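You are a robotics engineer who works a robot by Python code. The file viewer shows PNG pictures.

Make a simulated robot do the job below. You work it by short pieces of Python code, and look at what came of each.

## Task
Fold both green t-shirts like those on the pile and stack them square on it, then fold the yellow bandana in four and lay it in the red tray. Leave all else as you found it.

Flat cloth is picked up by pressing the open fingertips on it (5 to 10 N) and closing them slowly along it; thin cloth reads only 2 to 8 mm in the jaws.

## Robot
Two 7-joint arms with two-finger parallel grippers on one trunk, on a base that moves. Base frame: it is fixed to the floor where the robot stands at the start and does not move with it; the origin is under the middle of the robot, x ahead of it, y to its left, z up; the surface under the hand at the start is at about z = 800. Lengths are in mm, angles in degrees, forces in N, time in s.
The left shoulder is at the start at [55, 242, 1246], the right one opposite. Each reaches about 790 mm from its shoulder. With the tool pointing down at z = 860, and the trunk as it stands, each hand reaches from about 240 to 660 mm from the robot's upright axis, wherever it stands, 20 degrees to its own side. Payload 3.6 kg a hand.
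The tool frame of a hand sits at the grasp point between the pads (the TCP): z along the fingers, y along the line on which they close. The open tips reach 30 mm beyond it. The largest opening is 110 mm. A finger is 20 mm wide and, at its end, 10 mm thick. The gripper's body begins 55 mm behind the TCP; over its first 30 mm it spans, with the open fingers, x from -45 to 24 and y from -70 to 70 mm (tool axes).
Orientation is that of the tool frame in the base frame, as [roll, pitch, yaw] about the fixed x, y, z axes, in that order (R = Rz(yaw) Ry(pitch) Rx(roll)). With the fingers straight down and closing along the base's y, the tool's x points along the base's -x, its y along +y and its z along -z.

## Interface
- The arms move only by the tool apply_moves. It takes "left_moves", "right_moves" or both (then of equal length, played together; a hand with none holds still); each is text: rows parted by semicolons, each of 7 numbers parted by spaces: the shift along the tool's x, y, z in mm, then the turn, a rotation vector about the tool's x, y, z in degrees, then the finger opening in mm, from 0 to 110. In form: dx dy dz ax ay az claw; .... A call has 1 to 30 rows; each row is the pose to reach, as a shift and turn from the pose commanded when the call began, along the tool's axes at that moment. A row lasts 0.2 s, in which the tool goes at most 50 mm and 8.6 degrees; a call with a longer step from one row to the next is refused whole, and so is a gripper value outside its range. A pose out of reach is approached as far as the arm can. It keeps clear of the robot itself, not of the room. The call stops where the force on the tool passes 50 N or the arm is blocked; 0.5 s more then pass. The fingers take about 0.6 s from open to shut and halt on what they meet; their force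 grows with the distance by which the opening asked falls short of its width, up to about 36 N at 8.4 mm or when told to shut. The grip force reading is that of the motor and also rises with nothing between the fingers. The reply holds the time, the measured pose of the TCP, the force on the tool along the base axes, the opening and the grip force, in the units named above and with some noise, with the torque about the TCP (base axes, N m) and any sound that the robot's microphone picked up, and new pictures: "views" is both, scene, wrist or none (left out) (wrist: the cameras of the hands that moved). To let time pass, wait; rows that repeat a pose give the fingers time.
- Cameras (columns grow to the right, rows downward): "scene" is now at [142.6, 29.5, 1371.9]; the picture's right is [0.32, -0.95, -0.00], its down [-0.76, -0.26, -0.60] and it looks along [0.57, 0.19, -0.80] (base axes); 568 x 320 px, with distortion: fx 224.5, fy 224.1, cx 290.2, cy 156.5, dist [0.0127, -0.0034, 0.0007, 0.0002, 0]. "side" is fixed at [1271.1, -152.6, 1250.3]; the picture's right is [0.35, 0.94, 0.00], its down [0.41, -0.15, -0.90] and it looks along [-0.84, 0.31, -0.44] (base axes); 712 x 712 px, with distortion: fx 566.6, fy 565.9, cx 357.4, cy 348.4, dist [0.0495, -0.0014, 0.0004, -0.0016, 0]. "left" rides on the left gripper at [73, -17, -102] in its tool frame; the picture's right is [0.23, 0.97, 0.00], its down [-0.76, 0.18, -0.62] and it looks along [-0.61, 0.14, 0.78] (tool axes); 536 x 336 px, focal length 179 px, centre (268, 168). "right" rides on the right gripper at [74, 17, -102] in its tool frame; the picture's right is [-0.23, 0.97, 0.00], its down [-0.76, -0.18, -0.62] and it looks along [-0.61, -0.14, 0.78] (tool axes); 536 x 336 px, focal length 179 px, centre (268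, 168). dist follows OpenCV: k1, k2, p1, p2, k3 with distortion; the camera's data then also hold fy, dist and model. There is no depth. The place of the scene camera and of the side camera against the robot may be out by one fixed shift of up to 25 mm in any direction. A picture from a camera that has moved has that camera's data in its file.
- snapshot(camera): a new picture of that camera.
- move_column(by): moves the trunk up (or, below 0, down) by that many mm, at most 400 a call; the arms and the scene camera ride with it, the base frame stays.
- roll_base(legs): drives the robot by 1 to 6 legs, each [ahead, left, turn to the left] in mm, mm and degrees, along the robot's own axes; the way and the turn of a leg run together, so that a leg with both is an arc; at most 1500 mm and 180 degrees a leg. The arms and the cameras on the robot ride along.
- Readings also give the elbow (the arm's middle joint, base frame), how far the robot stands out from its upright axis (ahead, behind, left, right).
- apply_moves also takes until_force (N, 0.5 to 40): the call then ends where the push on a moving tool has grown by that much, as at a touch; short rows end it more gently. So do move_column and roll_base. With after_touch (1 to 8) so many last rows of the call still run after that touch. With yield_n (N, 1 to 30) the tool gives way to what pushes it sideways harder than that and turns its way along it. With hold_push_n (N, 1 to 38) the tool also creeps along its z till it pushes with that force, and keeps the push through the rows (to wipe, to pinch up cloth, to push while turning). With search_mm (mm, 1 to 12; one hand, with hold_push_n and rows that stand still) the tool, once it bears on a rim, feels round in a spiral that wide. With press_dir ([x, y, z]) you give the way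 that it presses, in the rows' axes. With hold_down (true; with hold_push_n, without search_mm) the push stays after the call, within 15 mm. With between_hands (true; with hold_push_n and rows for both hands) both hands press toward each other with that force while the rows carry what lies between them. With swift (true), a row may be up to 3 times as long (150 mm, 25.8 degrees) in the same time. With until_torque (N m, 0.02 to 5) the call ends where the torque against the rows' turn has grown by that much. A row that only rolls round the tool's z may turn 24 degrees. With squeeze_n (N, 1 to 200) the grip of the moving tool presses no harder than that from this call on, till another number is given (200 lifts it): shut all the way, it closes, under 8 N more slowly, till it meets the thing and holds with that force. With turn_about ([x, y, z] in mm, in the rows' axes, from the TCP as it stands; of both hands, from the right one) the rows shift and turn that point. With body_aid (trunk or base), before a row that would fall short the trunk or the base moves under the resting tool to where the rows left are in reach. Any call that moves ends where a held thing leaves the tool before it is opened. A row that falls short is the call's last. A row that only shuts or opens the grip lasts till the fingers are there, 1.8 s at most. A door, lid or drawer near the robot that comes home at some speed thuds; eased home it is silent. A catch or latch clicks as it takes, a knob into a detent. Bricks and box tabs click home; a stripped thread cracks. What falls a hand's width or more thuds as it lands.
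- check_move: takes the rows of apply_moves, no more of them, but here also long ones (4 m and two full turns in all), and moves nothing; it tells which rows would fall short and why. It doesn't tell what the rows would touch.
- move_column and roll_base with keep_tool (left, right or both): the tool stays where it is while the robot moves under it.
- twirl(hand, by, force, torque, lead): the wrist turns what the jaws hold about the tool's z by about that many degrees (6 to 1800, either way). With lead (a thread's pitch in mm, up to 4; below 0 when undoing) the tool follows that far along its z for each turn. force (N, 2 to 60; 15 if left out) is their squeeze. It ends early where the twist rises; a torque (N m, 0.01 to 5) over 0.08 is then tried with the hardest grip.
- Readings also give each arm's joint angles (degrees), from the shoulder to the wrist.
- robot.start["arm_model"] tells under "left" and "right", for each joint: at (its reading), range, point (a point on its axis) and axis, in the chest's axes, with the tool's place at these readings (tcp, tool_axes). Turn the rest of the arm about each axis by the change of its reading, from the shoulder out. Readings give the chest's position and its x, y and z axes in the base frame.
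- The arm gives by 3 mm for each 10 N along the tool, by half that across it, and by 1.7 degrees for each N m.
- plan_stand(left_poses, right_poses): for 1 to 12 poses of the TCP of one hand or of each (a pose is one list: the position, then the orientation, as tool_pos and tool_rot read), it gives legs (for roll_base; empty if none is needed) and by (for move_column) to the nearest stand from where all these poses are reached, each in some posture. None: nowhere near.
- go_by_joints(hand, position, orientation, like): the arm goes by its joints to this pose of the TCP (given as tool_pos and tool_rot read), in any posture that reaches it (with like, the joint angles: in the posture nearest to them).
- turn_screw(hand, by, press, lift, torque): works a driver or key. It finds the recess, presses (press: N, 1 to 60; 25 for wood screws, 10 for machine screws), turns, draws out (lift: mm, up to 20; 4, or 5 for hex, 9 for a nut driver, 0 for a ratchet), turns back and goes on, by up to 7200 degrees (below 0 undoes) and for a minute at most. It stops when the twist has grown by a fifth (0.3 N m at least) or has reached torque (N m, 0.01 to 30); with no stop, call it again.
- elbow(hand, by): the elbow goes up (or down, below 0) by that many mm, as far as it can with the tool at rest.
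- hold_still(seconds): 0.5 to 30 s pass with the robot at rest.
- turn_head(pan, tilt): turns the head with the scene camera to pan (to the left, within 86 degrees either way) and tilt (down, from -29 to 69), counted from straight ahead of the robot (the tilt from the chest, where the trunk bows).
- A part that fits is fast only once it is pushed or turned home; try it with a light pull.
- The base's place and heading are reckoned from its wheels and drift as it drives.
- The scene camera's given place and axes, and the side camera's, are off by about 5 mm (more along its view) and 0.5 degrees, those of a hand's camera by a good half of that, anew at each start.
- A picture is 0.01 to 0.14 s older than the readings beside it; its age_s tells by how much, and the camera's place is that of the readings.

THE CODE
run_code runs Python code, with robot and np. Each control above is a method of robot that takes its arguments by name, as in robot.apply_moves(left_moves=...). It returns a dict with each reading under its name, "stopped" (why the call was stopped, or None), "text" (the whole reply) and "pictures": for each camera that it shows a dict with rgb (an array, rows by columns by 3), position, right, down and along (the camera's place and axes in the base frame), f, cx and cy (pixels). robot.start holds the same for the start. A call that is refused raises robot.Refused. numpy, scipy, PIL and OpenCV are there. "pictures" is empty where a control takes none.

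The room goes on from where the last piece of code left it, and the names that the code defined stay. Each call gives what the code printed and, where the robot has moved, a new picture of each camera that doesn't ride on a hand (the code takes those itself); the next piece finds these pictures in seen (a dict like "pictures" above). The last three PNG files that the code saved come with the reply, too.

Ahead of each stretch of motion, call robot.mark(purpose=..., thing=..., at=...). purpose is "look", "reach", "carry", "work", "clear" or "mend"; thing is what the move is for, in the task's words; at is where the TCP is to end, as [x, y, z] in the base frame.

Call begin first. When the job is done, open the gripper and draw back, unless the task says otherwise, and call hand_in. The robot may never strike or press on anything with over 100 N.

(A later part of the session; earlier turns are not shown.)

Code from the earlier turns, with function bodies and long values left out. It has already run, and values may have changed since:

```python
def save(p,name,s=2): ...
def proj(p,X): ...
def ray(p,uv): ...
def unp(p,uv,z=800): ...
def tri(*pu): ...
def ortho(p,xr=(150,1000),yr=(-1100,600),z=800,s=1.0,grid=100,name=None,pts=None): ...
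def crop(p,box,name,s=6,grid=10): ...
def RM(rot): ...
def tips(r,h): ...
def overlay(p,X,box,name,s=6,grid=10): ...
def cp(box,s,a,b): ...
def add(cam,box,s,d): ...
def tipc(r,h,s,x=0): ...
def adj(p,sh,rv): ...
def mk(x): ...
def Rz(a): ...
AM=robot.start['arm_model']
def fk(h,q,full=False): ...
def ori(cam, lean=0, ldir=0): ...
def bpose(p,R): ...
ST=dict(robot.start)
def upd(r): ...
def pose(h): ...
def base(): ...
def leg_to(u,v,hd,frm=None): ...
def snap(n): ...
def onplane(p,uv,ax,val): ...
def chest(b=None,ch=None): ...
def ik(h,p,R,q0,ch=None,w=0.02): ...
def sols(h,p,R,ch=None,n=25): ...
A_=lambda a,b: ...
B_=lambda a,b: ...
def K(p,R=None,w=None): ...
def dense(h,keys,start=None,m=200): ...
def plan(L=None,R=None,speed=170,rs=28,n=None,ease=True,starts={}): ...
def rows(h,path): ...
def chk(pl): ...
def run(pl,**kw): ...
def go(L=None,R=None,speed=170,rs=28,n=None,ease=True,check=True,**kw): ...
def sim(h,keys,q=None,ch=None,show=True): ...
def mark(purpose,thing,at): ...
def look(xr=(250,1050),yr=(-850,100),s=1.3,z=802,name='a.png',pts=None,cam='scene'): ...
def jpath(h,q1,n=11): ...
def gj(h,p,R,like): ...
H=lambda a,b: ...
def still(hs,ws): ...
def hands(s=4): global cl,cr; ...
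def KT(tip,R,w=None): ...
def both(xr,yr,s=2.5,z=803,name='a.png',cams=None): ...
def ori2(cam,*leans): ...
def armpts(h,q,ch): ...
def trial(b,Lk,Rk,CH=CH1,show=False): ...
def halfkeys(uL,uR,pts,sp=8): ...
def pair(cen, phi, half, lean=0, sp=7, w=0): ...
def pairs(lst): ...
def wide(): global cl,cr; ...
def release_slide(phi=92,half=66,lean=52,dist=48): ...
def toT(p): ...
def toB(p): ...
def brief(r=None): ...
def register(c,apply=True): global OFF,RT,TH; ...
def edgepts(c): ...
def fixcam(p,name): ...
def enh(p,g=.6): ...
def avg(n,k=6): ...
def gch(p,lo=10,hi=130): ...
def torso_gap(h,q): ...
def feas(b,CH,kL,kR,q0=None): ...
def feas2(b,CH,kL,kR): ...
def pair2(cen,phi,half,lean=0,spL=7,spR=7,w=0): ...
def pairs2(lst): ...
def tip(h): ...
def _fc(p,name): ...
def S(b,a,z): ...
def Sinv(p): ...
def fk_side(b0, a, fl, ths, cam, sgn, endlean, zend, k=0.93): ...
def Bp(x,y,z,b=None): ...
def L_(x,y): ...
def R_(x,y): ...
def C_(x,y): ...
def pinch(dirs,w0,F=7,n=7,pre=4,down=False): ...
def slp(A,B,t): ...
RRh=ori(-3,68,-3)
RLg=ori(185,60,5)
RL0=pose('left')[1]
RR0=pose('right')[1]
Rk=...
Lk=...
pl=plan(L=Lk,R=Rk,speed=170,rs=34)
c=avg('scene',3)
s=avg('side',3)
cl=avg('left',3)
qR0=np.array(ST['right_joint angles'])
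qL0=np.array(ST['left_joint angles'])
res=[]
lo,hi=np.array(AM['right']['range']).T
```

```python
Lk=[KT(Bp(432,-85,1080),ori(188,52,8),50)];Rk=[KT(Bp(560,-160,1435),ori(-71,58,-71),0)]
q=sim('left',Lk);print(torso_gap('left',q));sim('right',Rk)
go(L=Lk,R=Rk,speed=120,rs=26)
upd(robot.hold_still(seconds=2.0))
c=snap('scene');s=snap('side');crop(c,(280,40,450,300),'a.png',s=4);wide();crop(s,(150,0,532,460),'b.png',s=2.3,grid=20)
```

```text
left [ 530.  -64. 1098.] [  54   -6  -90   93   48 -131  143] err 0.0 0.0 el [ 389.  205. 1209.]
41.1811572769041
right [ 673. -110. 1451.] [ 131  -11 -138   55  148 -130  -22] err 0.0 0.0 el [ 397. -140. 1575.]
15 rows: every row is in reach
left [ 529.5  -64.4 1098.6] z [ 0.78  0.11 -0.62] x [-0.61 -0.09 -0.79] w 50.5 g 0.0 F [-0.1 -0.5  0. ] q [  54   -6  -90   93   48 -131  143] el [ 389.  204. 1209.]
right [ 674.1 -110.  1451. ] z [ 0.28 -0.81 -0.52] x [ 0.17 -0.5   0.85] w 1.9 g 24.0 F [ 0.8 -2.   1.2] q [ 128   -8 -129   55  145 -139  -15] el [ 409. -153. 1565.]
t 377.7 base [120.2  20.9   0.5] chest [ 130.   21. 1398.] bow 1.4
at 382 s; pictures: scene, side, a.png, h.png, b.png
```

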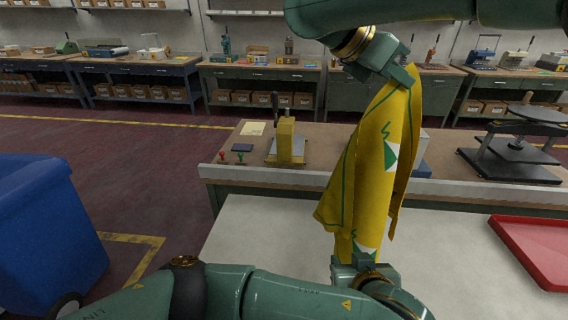

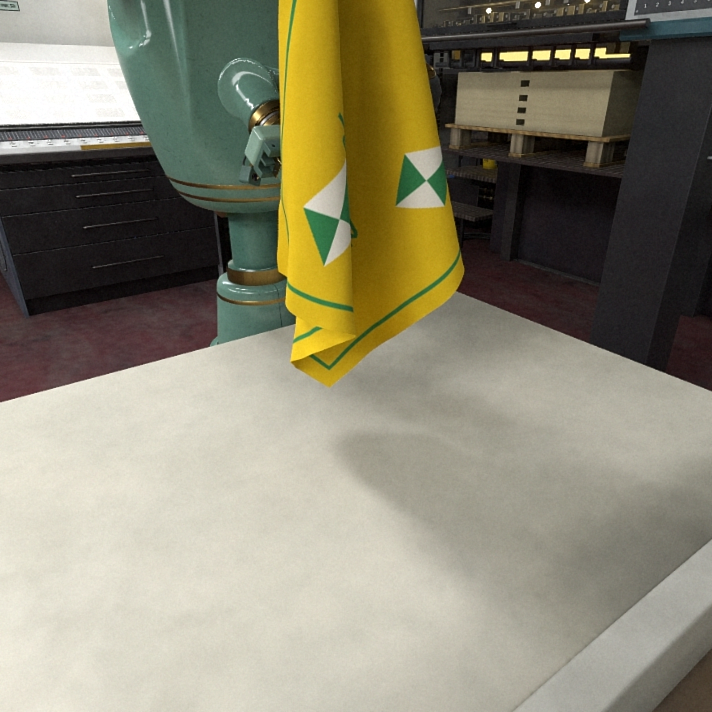

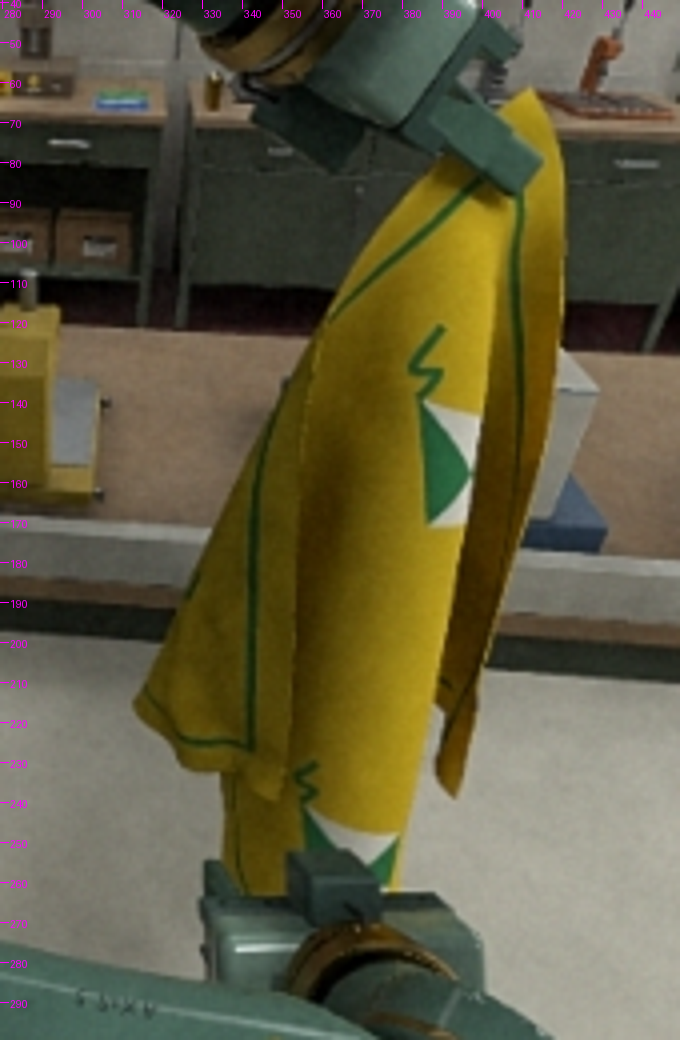

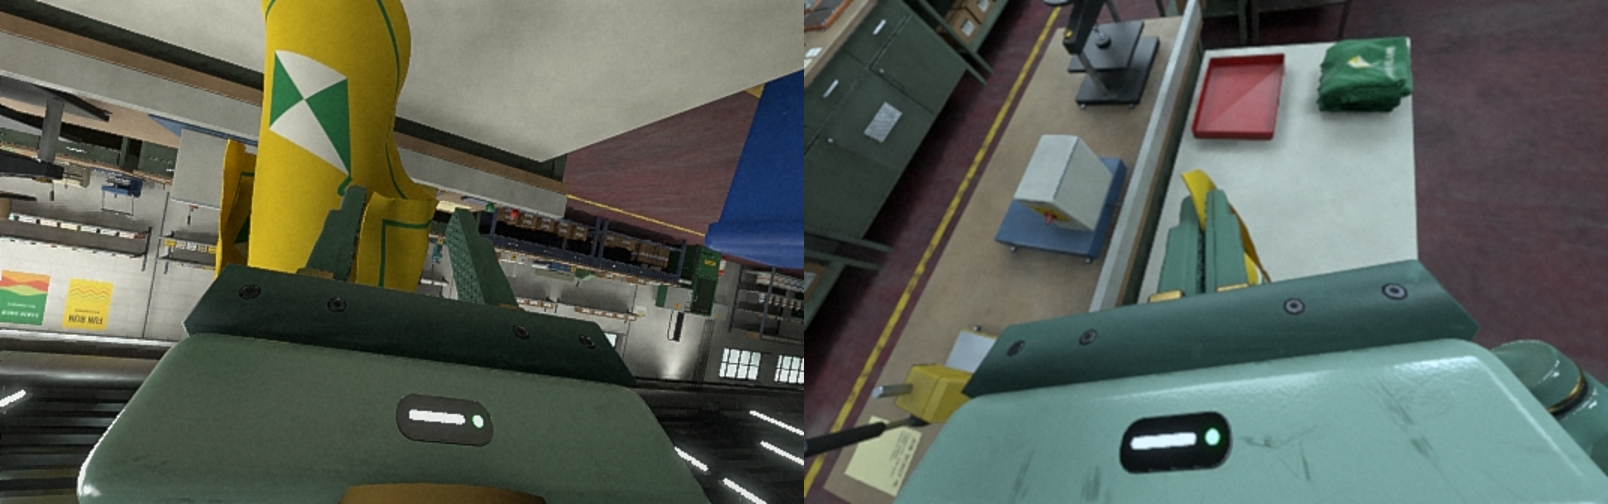

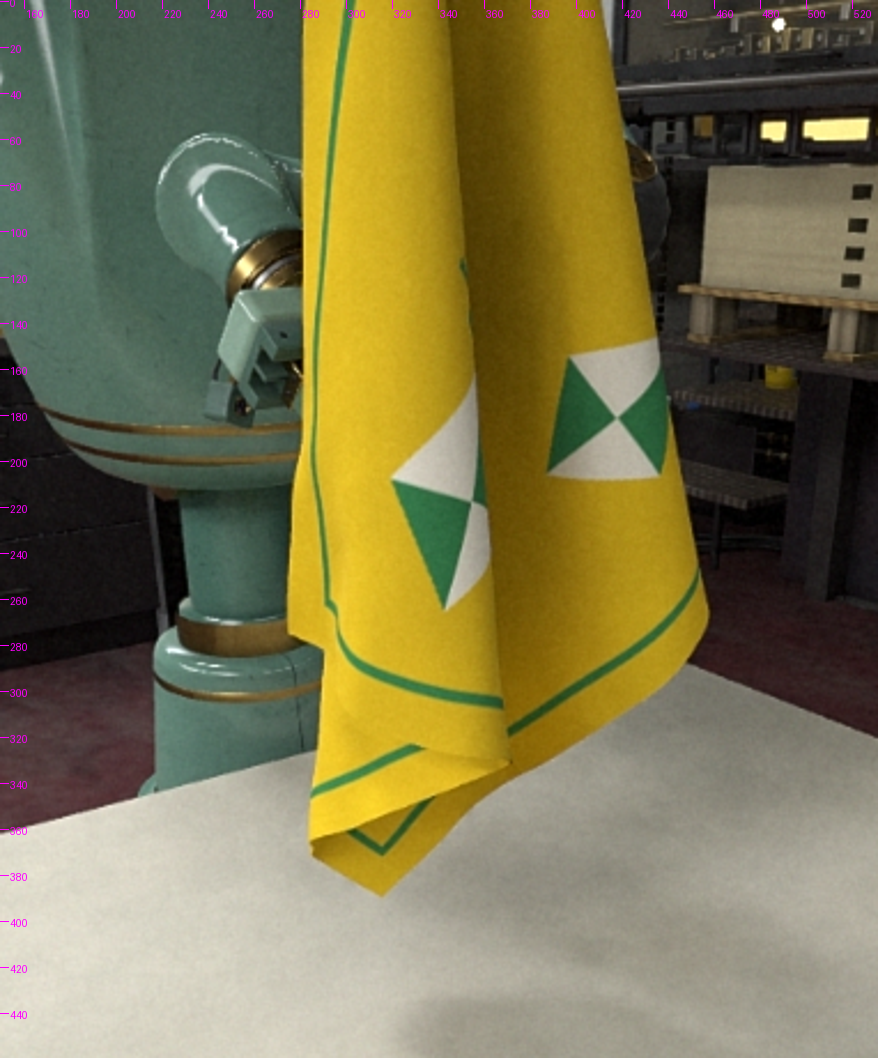

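```python
cs_=[snap('left') for i in range(4)]
print([round(float(np.abs(a['rgb'][100:190,220:300].astype(float)-cs_[0]['rgb'][100:190,220:300]).mean()),1) for a in cs_])
c=avg('scene',2);cl=avg('left',2)
crop(c,(305,190,370,255),'a.png',s=13,grid=5);crop(cl,(215,100,310,195),'b.png',s=9,grid=5)
```

```text
[0.0, 4.9, 2.7, 3.2]
at 383 s; pictures: a.png, b.png
```

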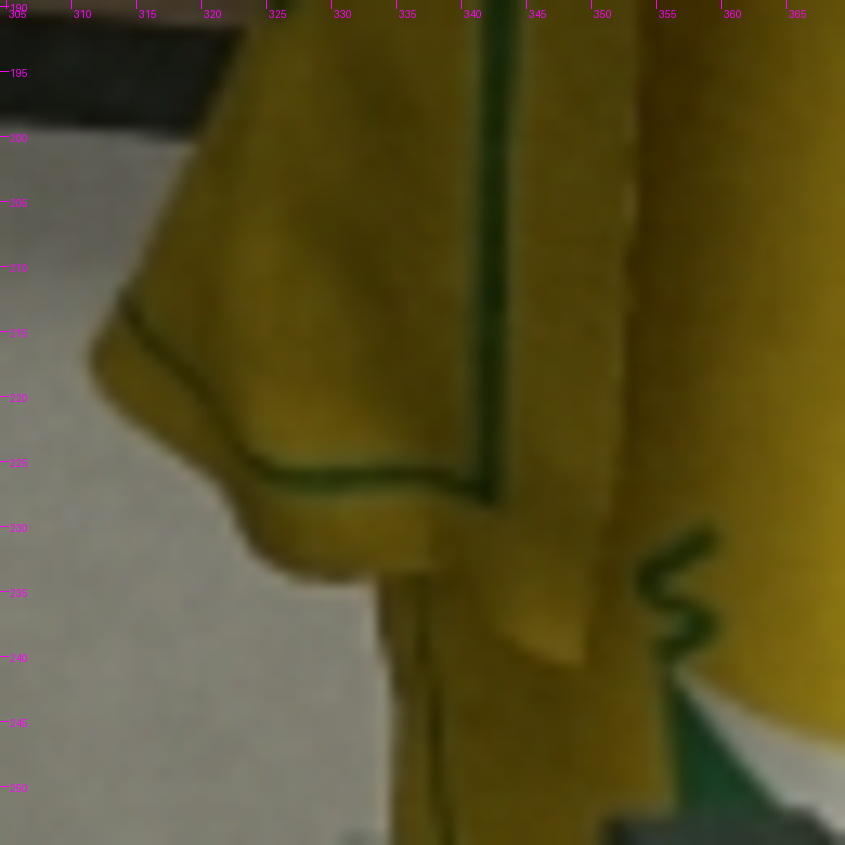

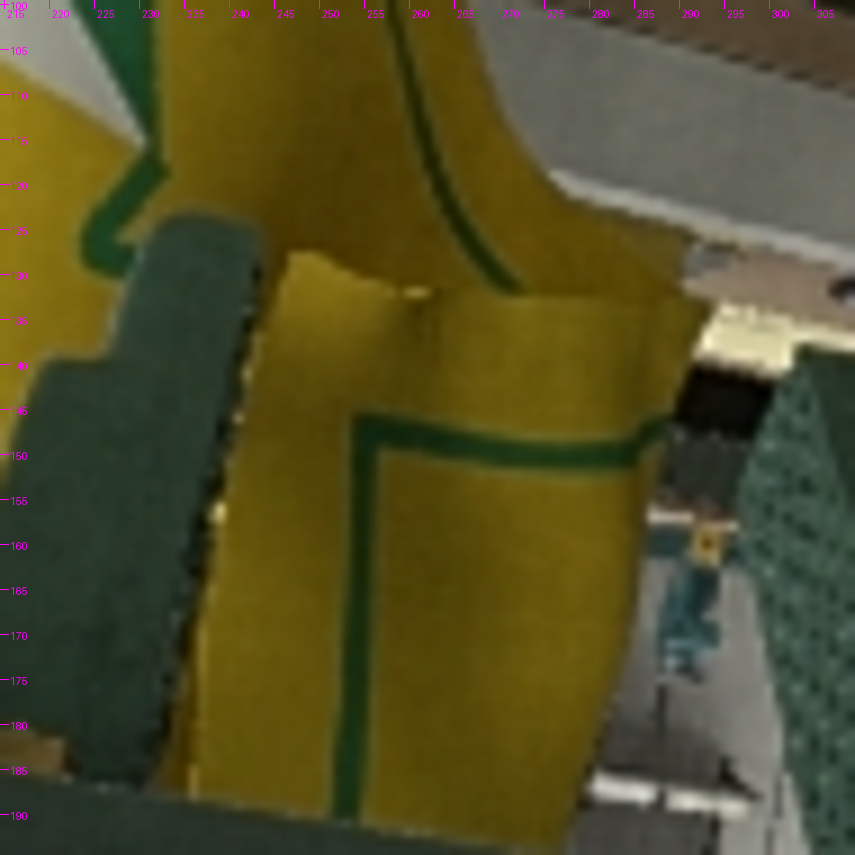

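```python
print('corner',tri((cl,(246.5,127.5)),(c,(349.3,240.5))))
print('stripe corner',tri((cl,(255,147)),(c,(342,227.3))))
print('stripe bend',tri((cl,(283,150)),(c,(324.5,225.5))))
print('fold end',tri((cl,(293,133)),(c,(311.5,217))))
print('tail',tri((cl,(231,116)),(c,(356,241))))
for q in[(237,165),(236,185)]:
    for u in (600,610,620,630,640):
        P=onplane(cl,q,0,u);print(q,P,proj(c,P[None])[0].round(1))
print(tip('left'),tip('right'))
```

```text
corner (array([ 616.5,  -75.9, 1061. ]), array([0.7, 0.7]))
stripe corner (array([ 640.9,  -57.7, 1078.4]), array([0.8, 0.8]))
stripe bend (array([ 647. ,  -15.2, 1072.9]), array([0.4, 0.4]))
fold end (array([ 709.3,   18.4, 1031.1]), array([0.4, 0.4]))
tail (array([ 625.3,  -95.3, 1050.3]), array([0.6, 0.6]))
(237, 165) [ 600.   -79.7 1105.6] [354.4 234.6]
(237, 165) [ 610.   -78.7 1105.7] [353.4 231. ]
(237, 165) [ 620.   -77.7 1105.7] [352.4 227.6]
(237, 165) [ 630.   -76.7 1105.8] [351.5 224.2]
(237, 165) [ 640.   -75.7 1105.8] [350.5 221. ]
(236, 185) [ 600.   -76.8 1126.8] [354.6 228.5]
(236, 185) [ 610.   -75.6 1128. ] [353.5 224.6]
(236, 185) [ 620.   -74.5 1129.1] [352.6 220.8]
(236, 185) [ 630.   -73.4 1130.3] [351.6 217.2]
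(236, 185) [ 640.   -72.2 1131.5] [350.7 213.6]
[ 553.04  -61.05 1080.27] [ 682.41 -134.19 1435.48]
at 383 s; pictures: none, as the robot has not moved
```

```python
RLg=ori(206,62,26)
Lk=[KT([588,-78,1094],ori(200,58,20),40),KT([612,-68,1090],RLg,38),KT([641,-55,1080],RLg,38)]
sim('left',Lk)
go(L=Lk,speed=70)
c=snap('scene');cl=snap('left');s=snap('side')
crop(c,(305,190,390,275),'a.png',s=10,grid=5);crop(cl,(200,70,340,195),'b.png',s=7,grid=10)
```

```text
left [ 564.  -87. 1110.] [  54  -17  -88   72   45 -134  148] err 0.0 0.0 el [ 379.  145. 1224.]
left [ 588.  -80. 1104.] [  56  -21  -90   61   42 -131  151] err 0.0 0.0 el [ 376.  127. 1234.]
left [ 617.  -67. 1094.] [  59  -20  -92   56   41 -122  147] err 0.0 0.0 el [ 385.  131. 1244.]
9 rows: every row is in reach
left [ 617.6  -66.5 1093.9] z [ 0.79  0.39 -0.47] x [-0.42 -0.21 -0.88] w 37.0 g 0.0 F [ 0.4 -0.8 -0.2] q [  58  -20  -91   56   40 -122  147] el [ 384.  131. 1242.]
right [ 674.1 -110.  1451.1] z [ 0.28 -0.81 -0.52] x [ 0.17 -0.49  0.85] w 1.9 g 24.9 F [ 0.9 -1.7  1.4] q [ 128   -8 -129   55  145 -139  -15] el [ 408. -153. 1565.]
t 385.2 base [120.2  20.9   0.5] chest [ 130.   21. 1398.] bow 1.4
at 387 s; pictures: scene, side, a.png, b.png
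```

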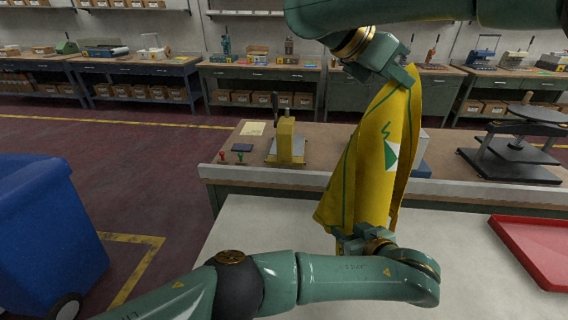

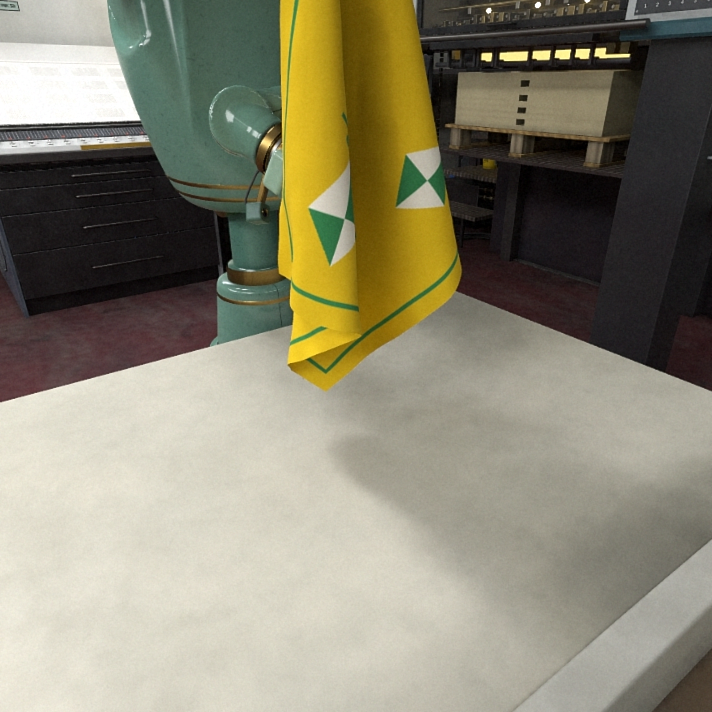

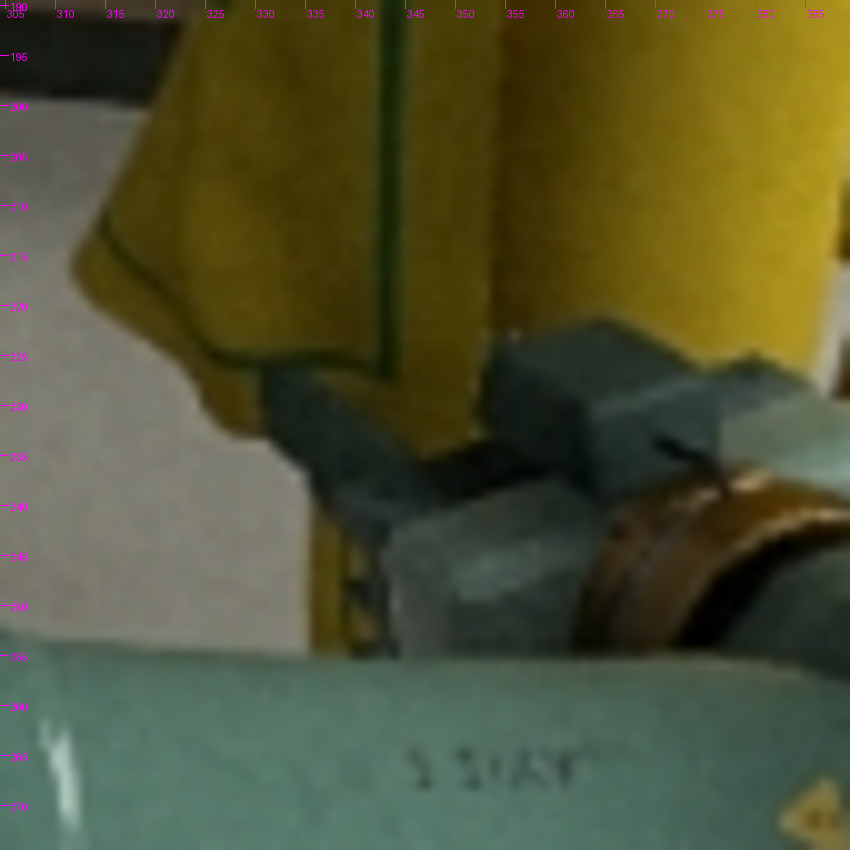

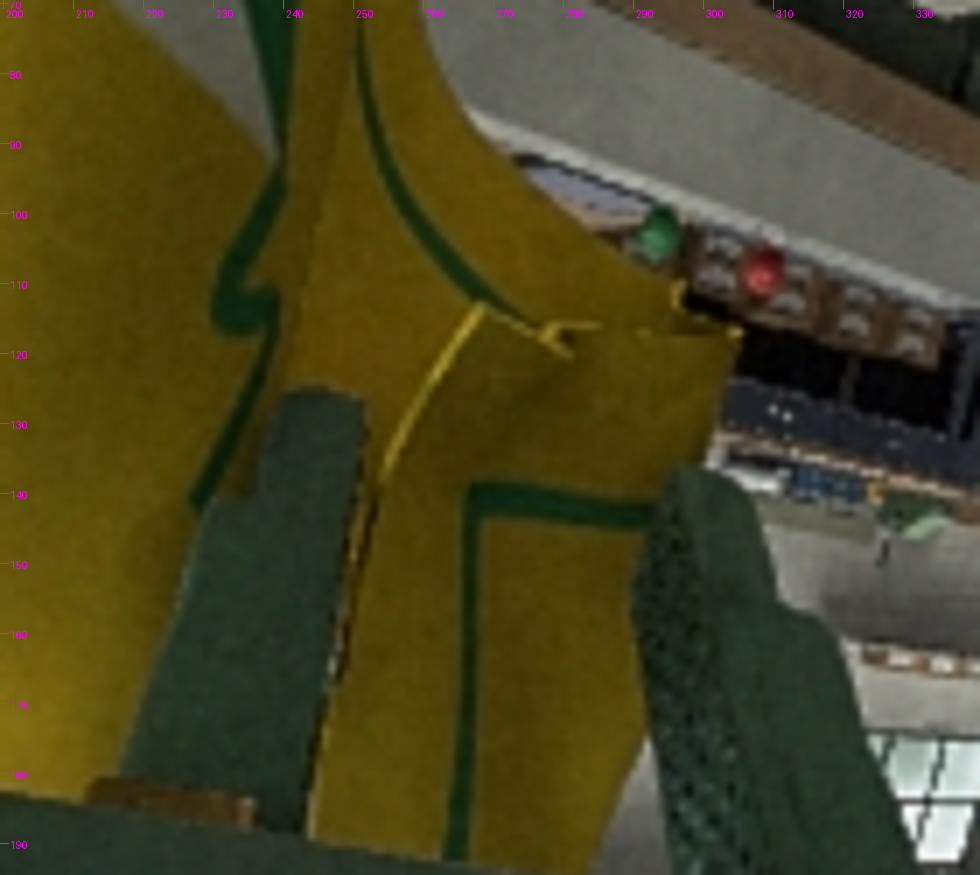

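```python
p,R=pose('left');p=p+R[:,2]*2
run({'left':[(p,R,26),(p,R,14),(p,R,4),(p,R,0),(p,R,0)]})
c=snap('scene');cl=snap('left')
crop(c,(305,190,390,275),'a.png',s=10,grid=5);crop(cl,(200,70,340,195),'b.png',s=7,grid=10);print(np.linalg.norm(tip('left')-tip('right')))
```

```text
left [ 618.8  -65.9 1093.5] z [ 0.79  0.39 -0.47] x [-0.42 -0.21 -0.88] w 1.9 g 35.6 F [-0.  -0.1 -0.1] q [  58  -20  -91   56   40 -121  146] el [ 384.  131. 1243.]
right [ 674.  -110.1 1451.1] z [ 0.28 -0.81 -0.52] x [ 0.17 -0.49  0.85] w 1.9 g 24.9 F [ 0.9 -1.8  1.5] q [ 128   -8 -129   55  145 -139  -15] el [ 408. -153. 1565.]
t 388.3 base [120.2  20.9   0.5] chest [ 130.   21. 1398.] bow 1.4
367.11808270142717
at 389 s; pictures: scene, side, a.png, b.png
```

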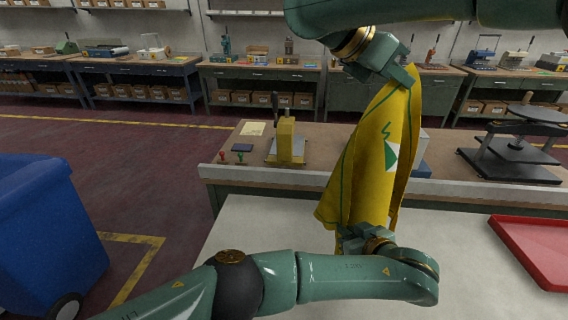

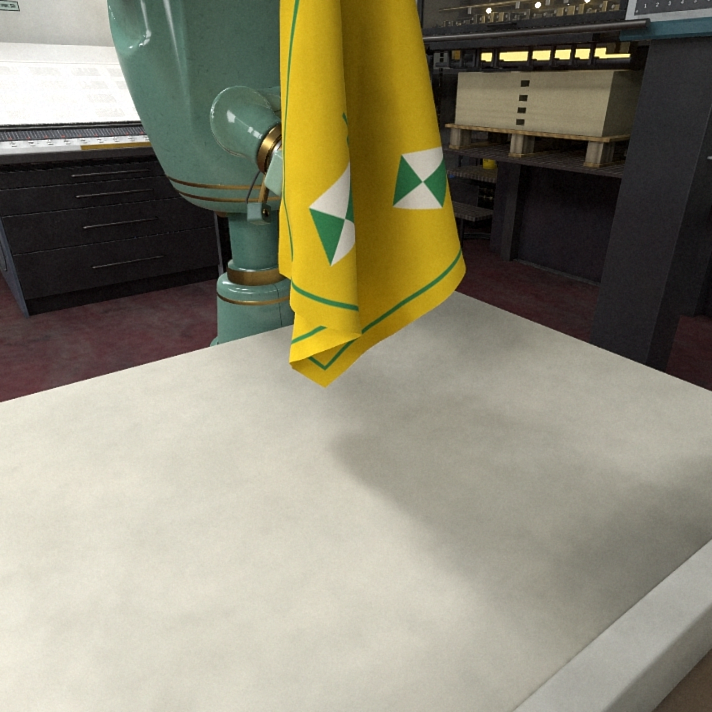

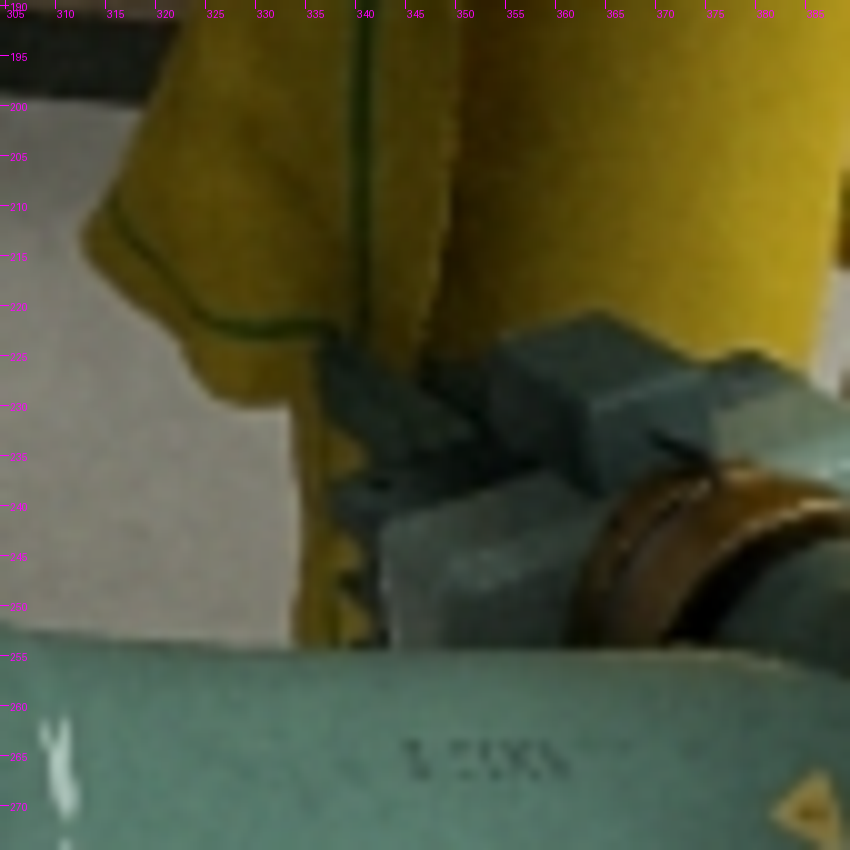

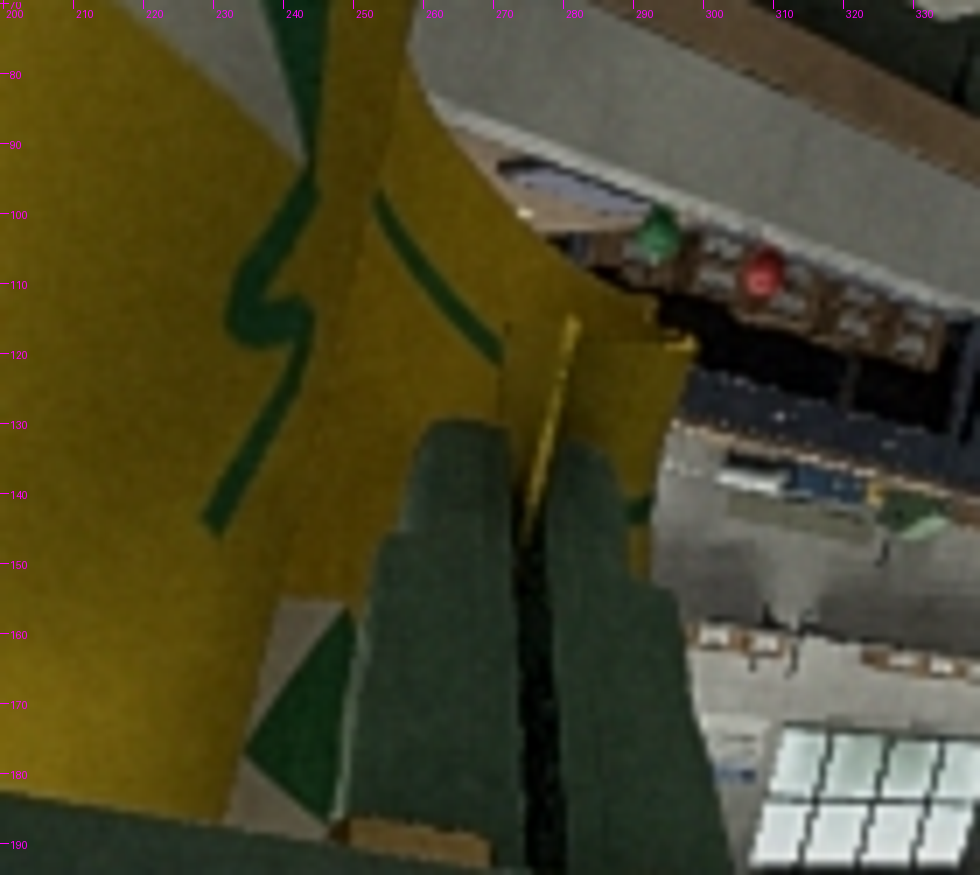

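```python
mark('work','yellow bandana: spread it by two corners',[560,21,1300])
RL0=pose('left')[1];RR0=pose('right')[1]
RL1=ori2(90,(12,0),(10,90));RR1=ori2(-90,(12,0),(10,-90))
L=[];R=[]
for cen,ang,ln,t in (([635,-50,1262],34,358,.3),([595,-8,1272],64,358,.65),([550,21,1275],90,378,1)):
    d=np.array([-.1*(1-t),np.sin(np.radians(ang)),-np.cos(np.radians(ang))]);d/=np.linalg.norm(d);cen=np.array(cen,float)
    L.append(KT(cen+d*ln/2,slp(RL0,RL1,t),0));R.append(KT(cen-d*ln/2,slp(RR0,RR1,t),0))
go(L=L,R=R,speed=170,rs=32)
c=snap('scene');s=snap('side');crop(c,(190,150,450,320),'a.png',s=4.5,grid=10);crop(s,(200,0,520,400),'b.png',s=2.8,grid=20);hands()
print(np.linalg.norm(tip('left')-tip('right')))
```

```text
22 rows: every row is in reach
left [ 543.6  204.7 1304.1] z [ 0.21  0.17 -0.96] x [-0.    0.98  0.18] w 1.9 g 36.0 F [ 0.1 -0.4 -0.7] q [ 100   39  -83  113  135 -133   30] el [ 403.  438. 1438.]
right [ 543.7 -162.6 1303.6] z [ 0.21 -0.17 -0.96] x [-0.   -0.98  0.17] w 1.9 g 24.6 F [ 0.2 -0.5 -0.5] q [ 129   36 -119  114  130  -96    9] el [ 374. -381. 1550.]
t 394.4 base [120.2  20.9   0.5] chest [ 130.   21. 1398.] bow 1.4
377.55082953817663
at 396 s; pictures: scene, side, a.png, b.png, h.png
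```

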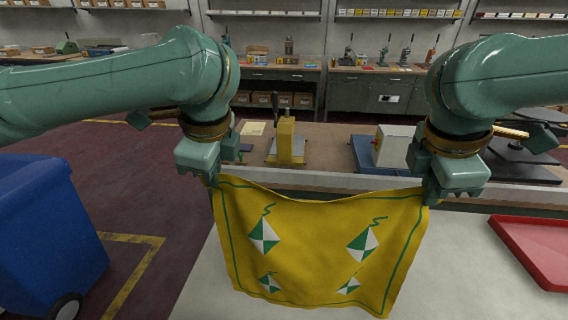

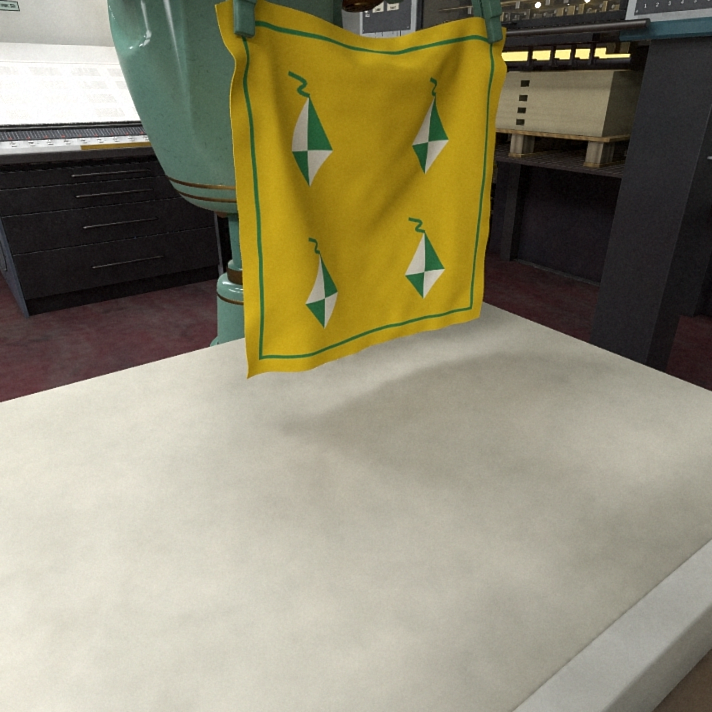

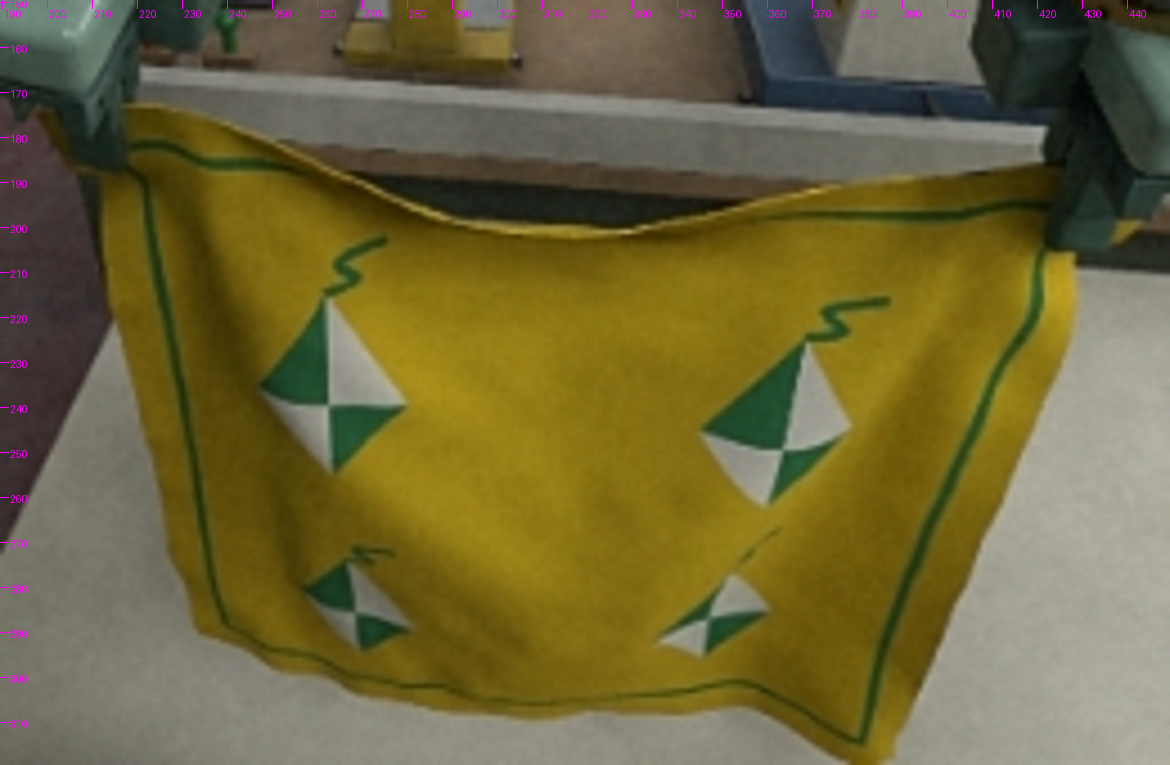

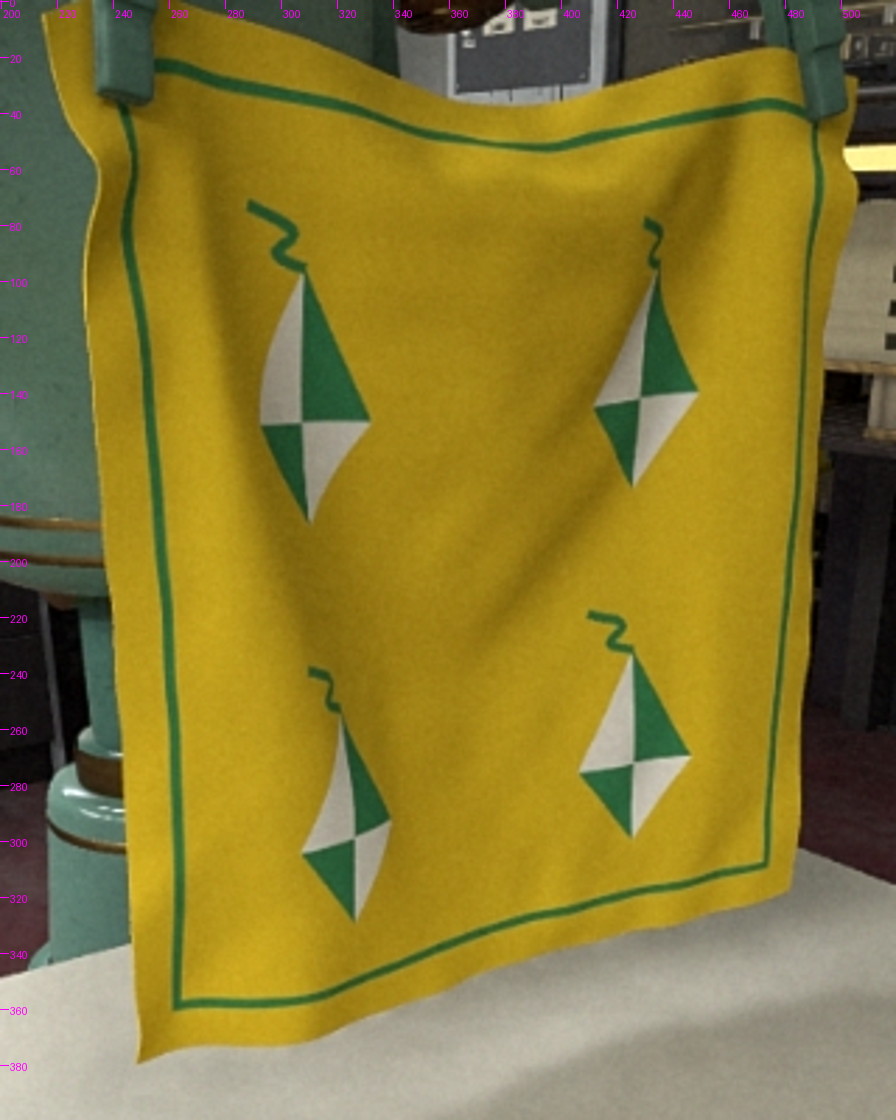

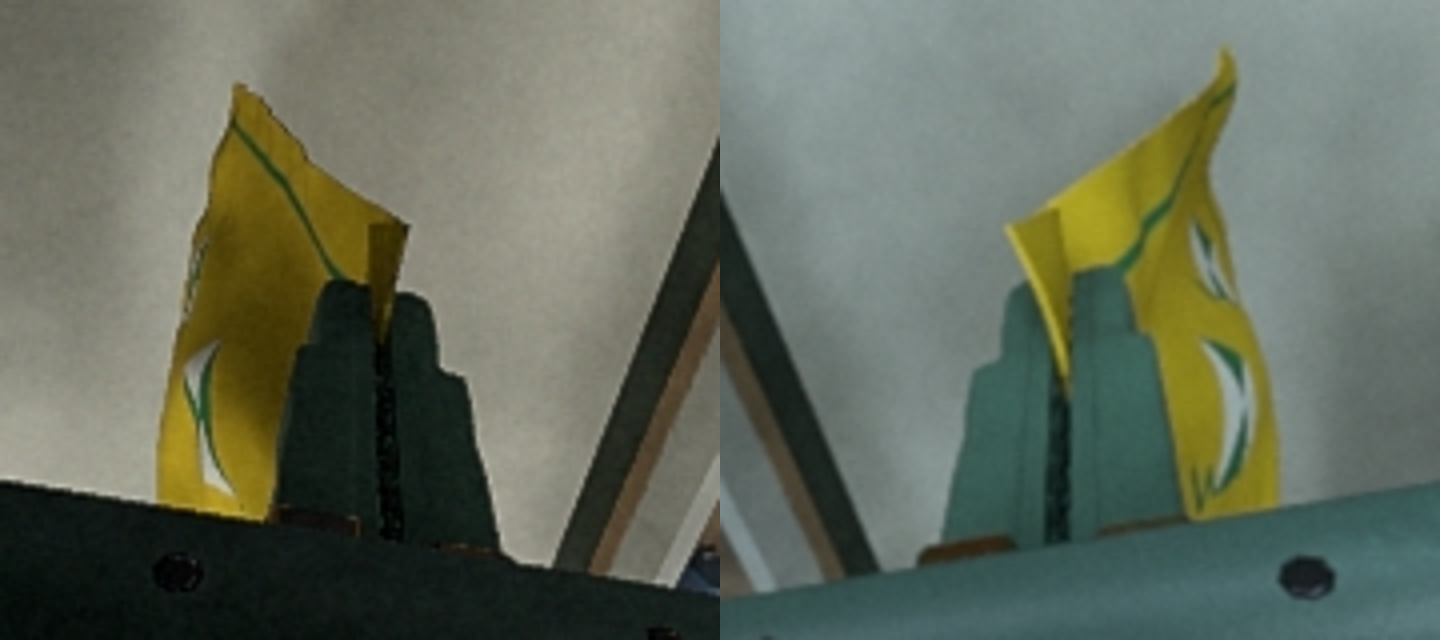

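```python
mark('work','yellow bandana: lay it down and fold it in half',[470,-230,840])
def band(x,z,lean,half=196,tilt=15,y=0,w=0,b=None):
    b=base() if b is None else b
    return (KT(Bp(x,y+half,z,b),ori2(b[2]+90,(tilt,b[2]+90),(lean,b[2])),w),KT(Bp(x,y-half,z,b),ori2(b[2]-90,(tilt,b[2]-90),(lean,b[2])),w))
def bands(l,**k):
    o=[band(*a,**k) for a in l];return dict(L=[a for a,b in o],R=[b for a,b in o])
ch=chest(base(),(22,1300,3.9))
tr=bands([(310,1222,2),(360,1165,8),(470,1085,18),(610,990,28),(740,900,38),(640,940,34),(520,915,32),(420,840,35),(395,815,38)])
q=sim('left',tr['L'],ch=ch);print(torso_gap('left',q));q=sim('right',tr['R'],ch=ch)
k=bands([(310,1322,2)]);q=sim('left',k['L']);print(torso_gap('left',q));chk(plan(**k))
```

```text
left [ 428.  212. 1251.] [ 124   41  -93  129  163 -131   44] err 0.0 0.0 el [ 378.  448. 1425.]
left [ 475.  212. 1194.] [ 111   41  -93  128  144 -130   43] err 0.0 0.0 el [ 401.  448. 1373.]
left [ 580.  213. 1113.] [  93   38  -91  114  110 -123   29] err 0.0 0.0 el [ 422.  434. 1294.]
left [ 715.  214. 1016.] [ 82  26 -95  81  77 -93   4] err 0.0 0.0 el [ 444.  378. 1238.]
left [841. 215. 923.] [ 72  -4 -99  11  66 -47 -32] err 16.7 1.2 el [ 446.  215. 1181.]
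left [742. 214. 964.] [ 74 -11 -95   3  74 -61 -37] err 63.1 5.9 el [ 443.  179. 1196.]
left [623. 213. 940.] [  68  -15 -101    3   76  -69  -26] err 135.0 13.9 el [ 422.  157. 1165.]
left [522. 213. 864.] [  48  -19 -118    3   58  -63    5] err 168.6 16.2 el [ 350.  138. 1084.]
left [496. 212. 838.] [  39  -19 -124    3   44  -61   23] err 167.0 15.7 el [ 314.  140. 1056.]
-10.579801526318349
right [ 431. -165. 1251.] [ 149   35 -120  129  155 -103   19] err 0.0 0.0 el [ 332. -379. 1510.]
right [ 478. -164. 1194.] [ 138   34 -122  128  135  -96   21] err 0.0 0.0 el [ 371. -375. 1475.]
right [ 583. -163. 1113.] [ 121   30 -125  114  108  -88   19] err 0.0 0.0 el [ 423. -356. 1410.]
right [ 718. -162. 1016.] [ 101   20 -126   81   87  -72    7] err 0.0 0.0 el [ 465. -302. 1321.]
right [ 844. -161.  923.] [  75   -5 -128   11   92  -43  -31] err 16.5 1.2 el [ 449. -167. 1181.]
right [ 746. -162.  964.] [  97   13 -135   71   78  -59   11] err 0.0 0.0 el [ 473. -268. 1293.]
right [ 626. -163.  940.] [  99   20 -138  100   68  -72   38] err 0.0 0.0 el [ 465. -304. 1305.]
right [ 525. -164.  864.] [  85   19 -141  109   54  -88   64] err 0.0 0.0 el [ 458. -303. 1231.]
right [ 499. -164.  838.] [  79   18 -143  108   50  -95   72] err 0.0 0.0 el [ 450. -298. 1198.]
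left [ 428.  212. 1351.] [ 121   41  -93  126  162 -132   43] err 0.0 0.0 el [ 367.  447. 1521.]
65.46009375477307
5 rows: every row is in reach
at 396 s; pictures: scene, side
```

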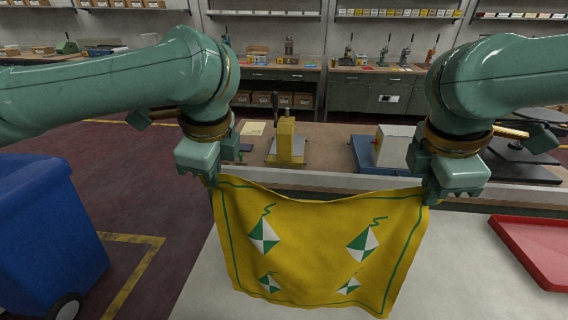

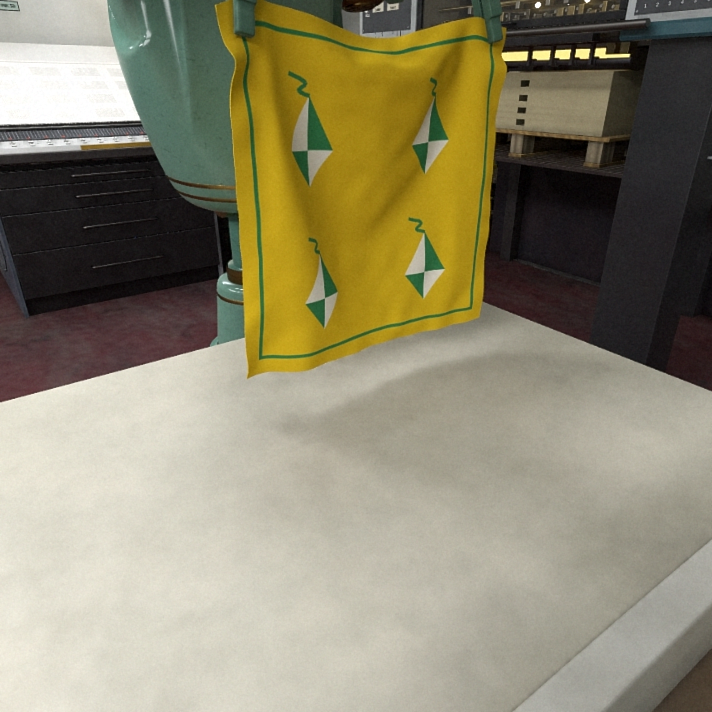

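```python
k=bands([(400,1275,8)],half=197,tilt=15)
r=go(**k,speed=60,until_force=2.5)
print(np.linalg.norm(tip('left')-tip('right')))
r=upd(robot.roll_base(legs=[leg_to(45,-230,0)]));brief(r)
r=upd(robot.move_column(by=-150,keep_tool='both'));brief(r)
r=upd(robot.turn_head(pan=0,tilt=48))
c=snap('scene');register(c);s=snap('side');crop(s,(0,0,420,520),'b.png',s=2,grid=20);hands();print(base(),tip('left'),tip('right'))
```

```text
3 rows: every row is in reach
left [ 514.5  214.3 1303.9] z [ 0.13  0.26 -0.96] x [-0.04  0.96  0.26] w 1.9 g 36.1 F [ 0.8 -0.6 -0.3] q [ 106   39  -90  116  143 -134   36] el [ 398.  437. 1465.]
right [ 517.6 -165.4 1304.1] z [ 0.14 -0.26 -0.96] x [-0.02 -0.97  0.26] w 1.9 g 24.9 F [ 1.  -0.3  0.1] q [ 133   33 -122  117  136  -99   14] el [ 371. -368. 1567.]
t 397.6 base [120.2  20.9   0.5] chest [ 130.   21. 1398.] bow 1.4
395.3412952698077
left [ 441.   -45.5 1304.2] z [ 0.13  0.26 -0.96] x [-0.03  0.96  0.26] w 1.9 g 36.1 F [ 0.1 -0.5 -0.4] q [ 106   39  -90  116  143 -134   36] el [ 326.  180. 1464.]
right [ 441.2 -425.  1304.1] z [ 0.14 -0.26 -0.96] x [-0.03 -0.97  0.25] w 1.9 g 24.2 F [ 0.6 -0.3 -0.3] q [ 133   33 -122  117  136  -99   14] el [ 294. -626. 1567.]
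t 400.6 base [  47.9 -233.4    0.3] chest [  55. -236. 1398.] bow 1.4
left [ 441.5  -44.5 1304.6] z [ 0.13  0.26 -0.96] x [-0.03  0.97  0.26] w 1.9 g 36.8 F [ 0.3 -0.4 -0.3] q [ 142   35 -104  107  164 -130   24] el [ 287.  164. 1454.]
right [ 441.5 -424.2 1304.7] z [ 0.14 -0.26 -0.96] x [-0.03 -0.97  0.26] w 1.9 g 24.8 F [ 0.4 -0.4 -0.2] q [ 153   32 -119  108  161 -115   10] el [ 258. -619. 1491.]
t 403.6 base [  48.  -233.4    0.3] chest [  78. -235. 1263.] bow 5.1
reg [ 6.74  4.93 -0.31] {'near': (0, 0.0), 'far': (1, -0.0), 'left': (24, -0.0), 'right': (0, 0.0)}
[  53.41 -228.7    -0.03] [ 452.29  -34.24 1275.41] [ 450.41 -429.47 1275.21]
at 405 s; pictures: scene, side, b.png, h.png
```

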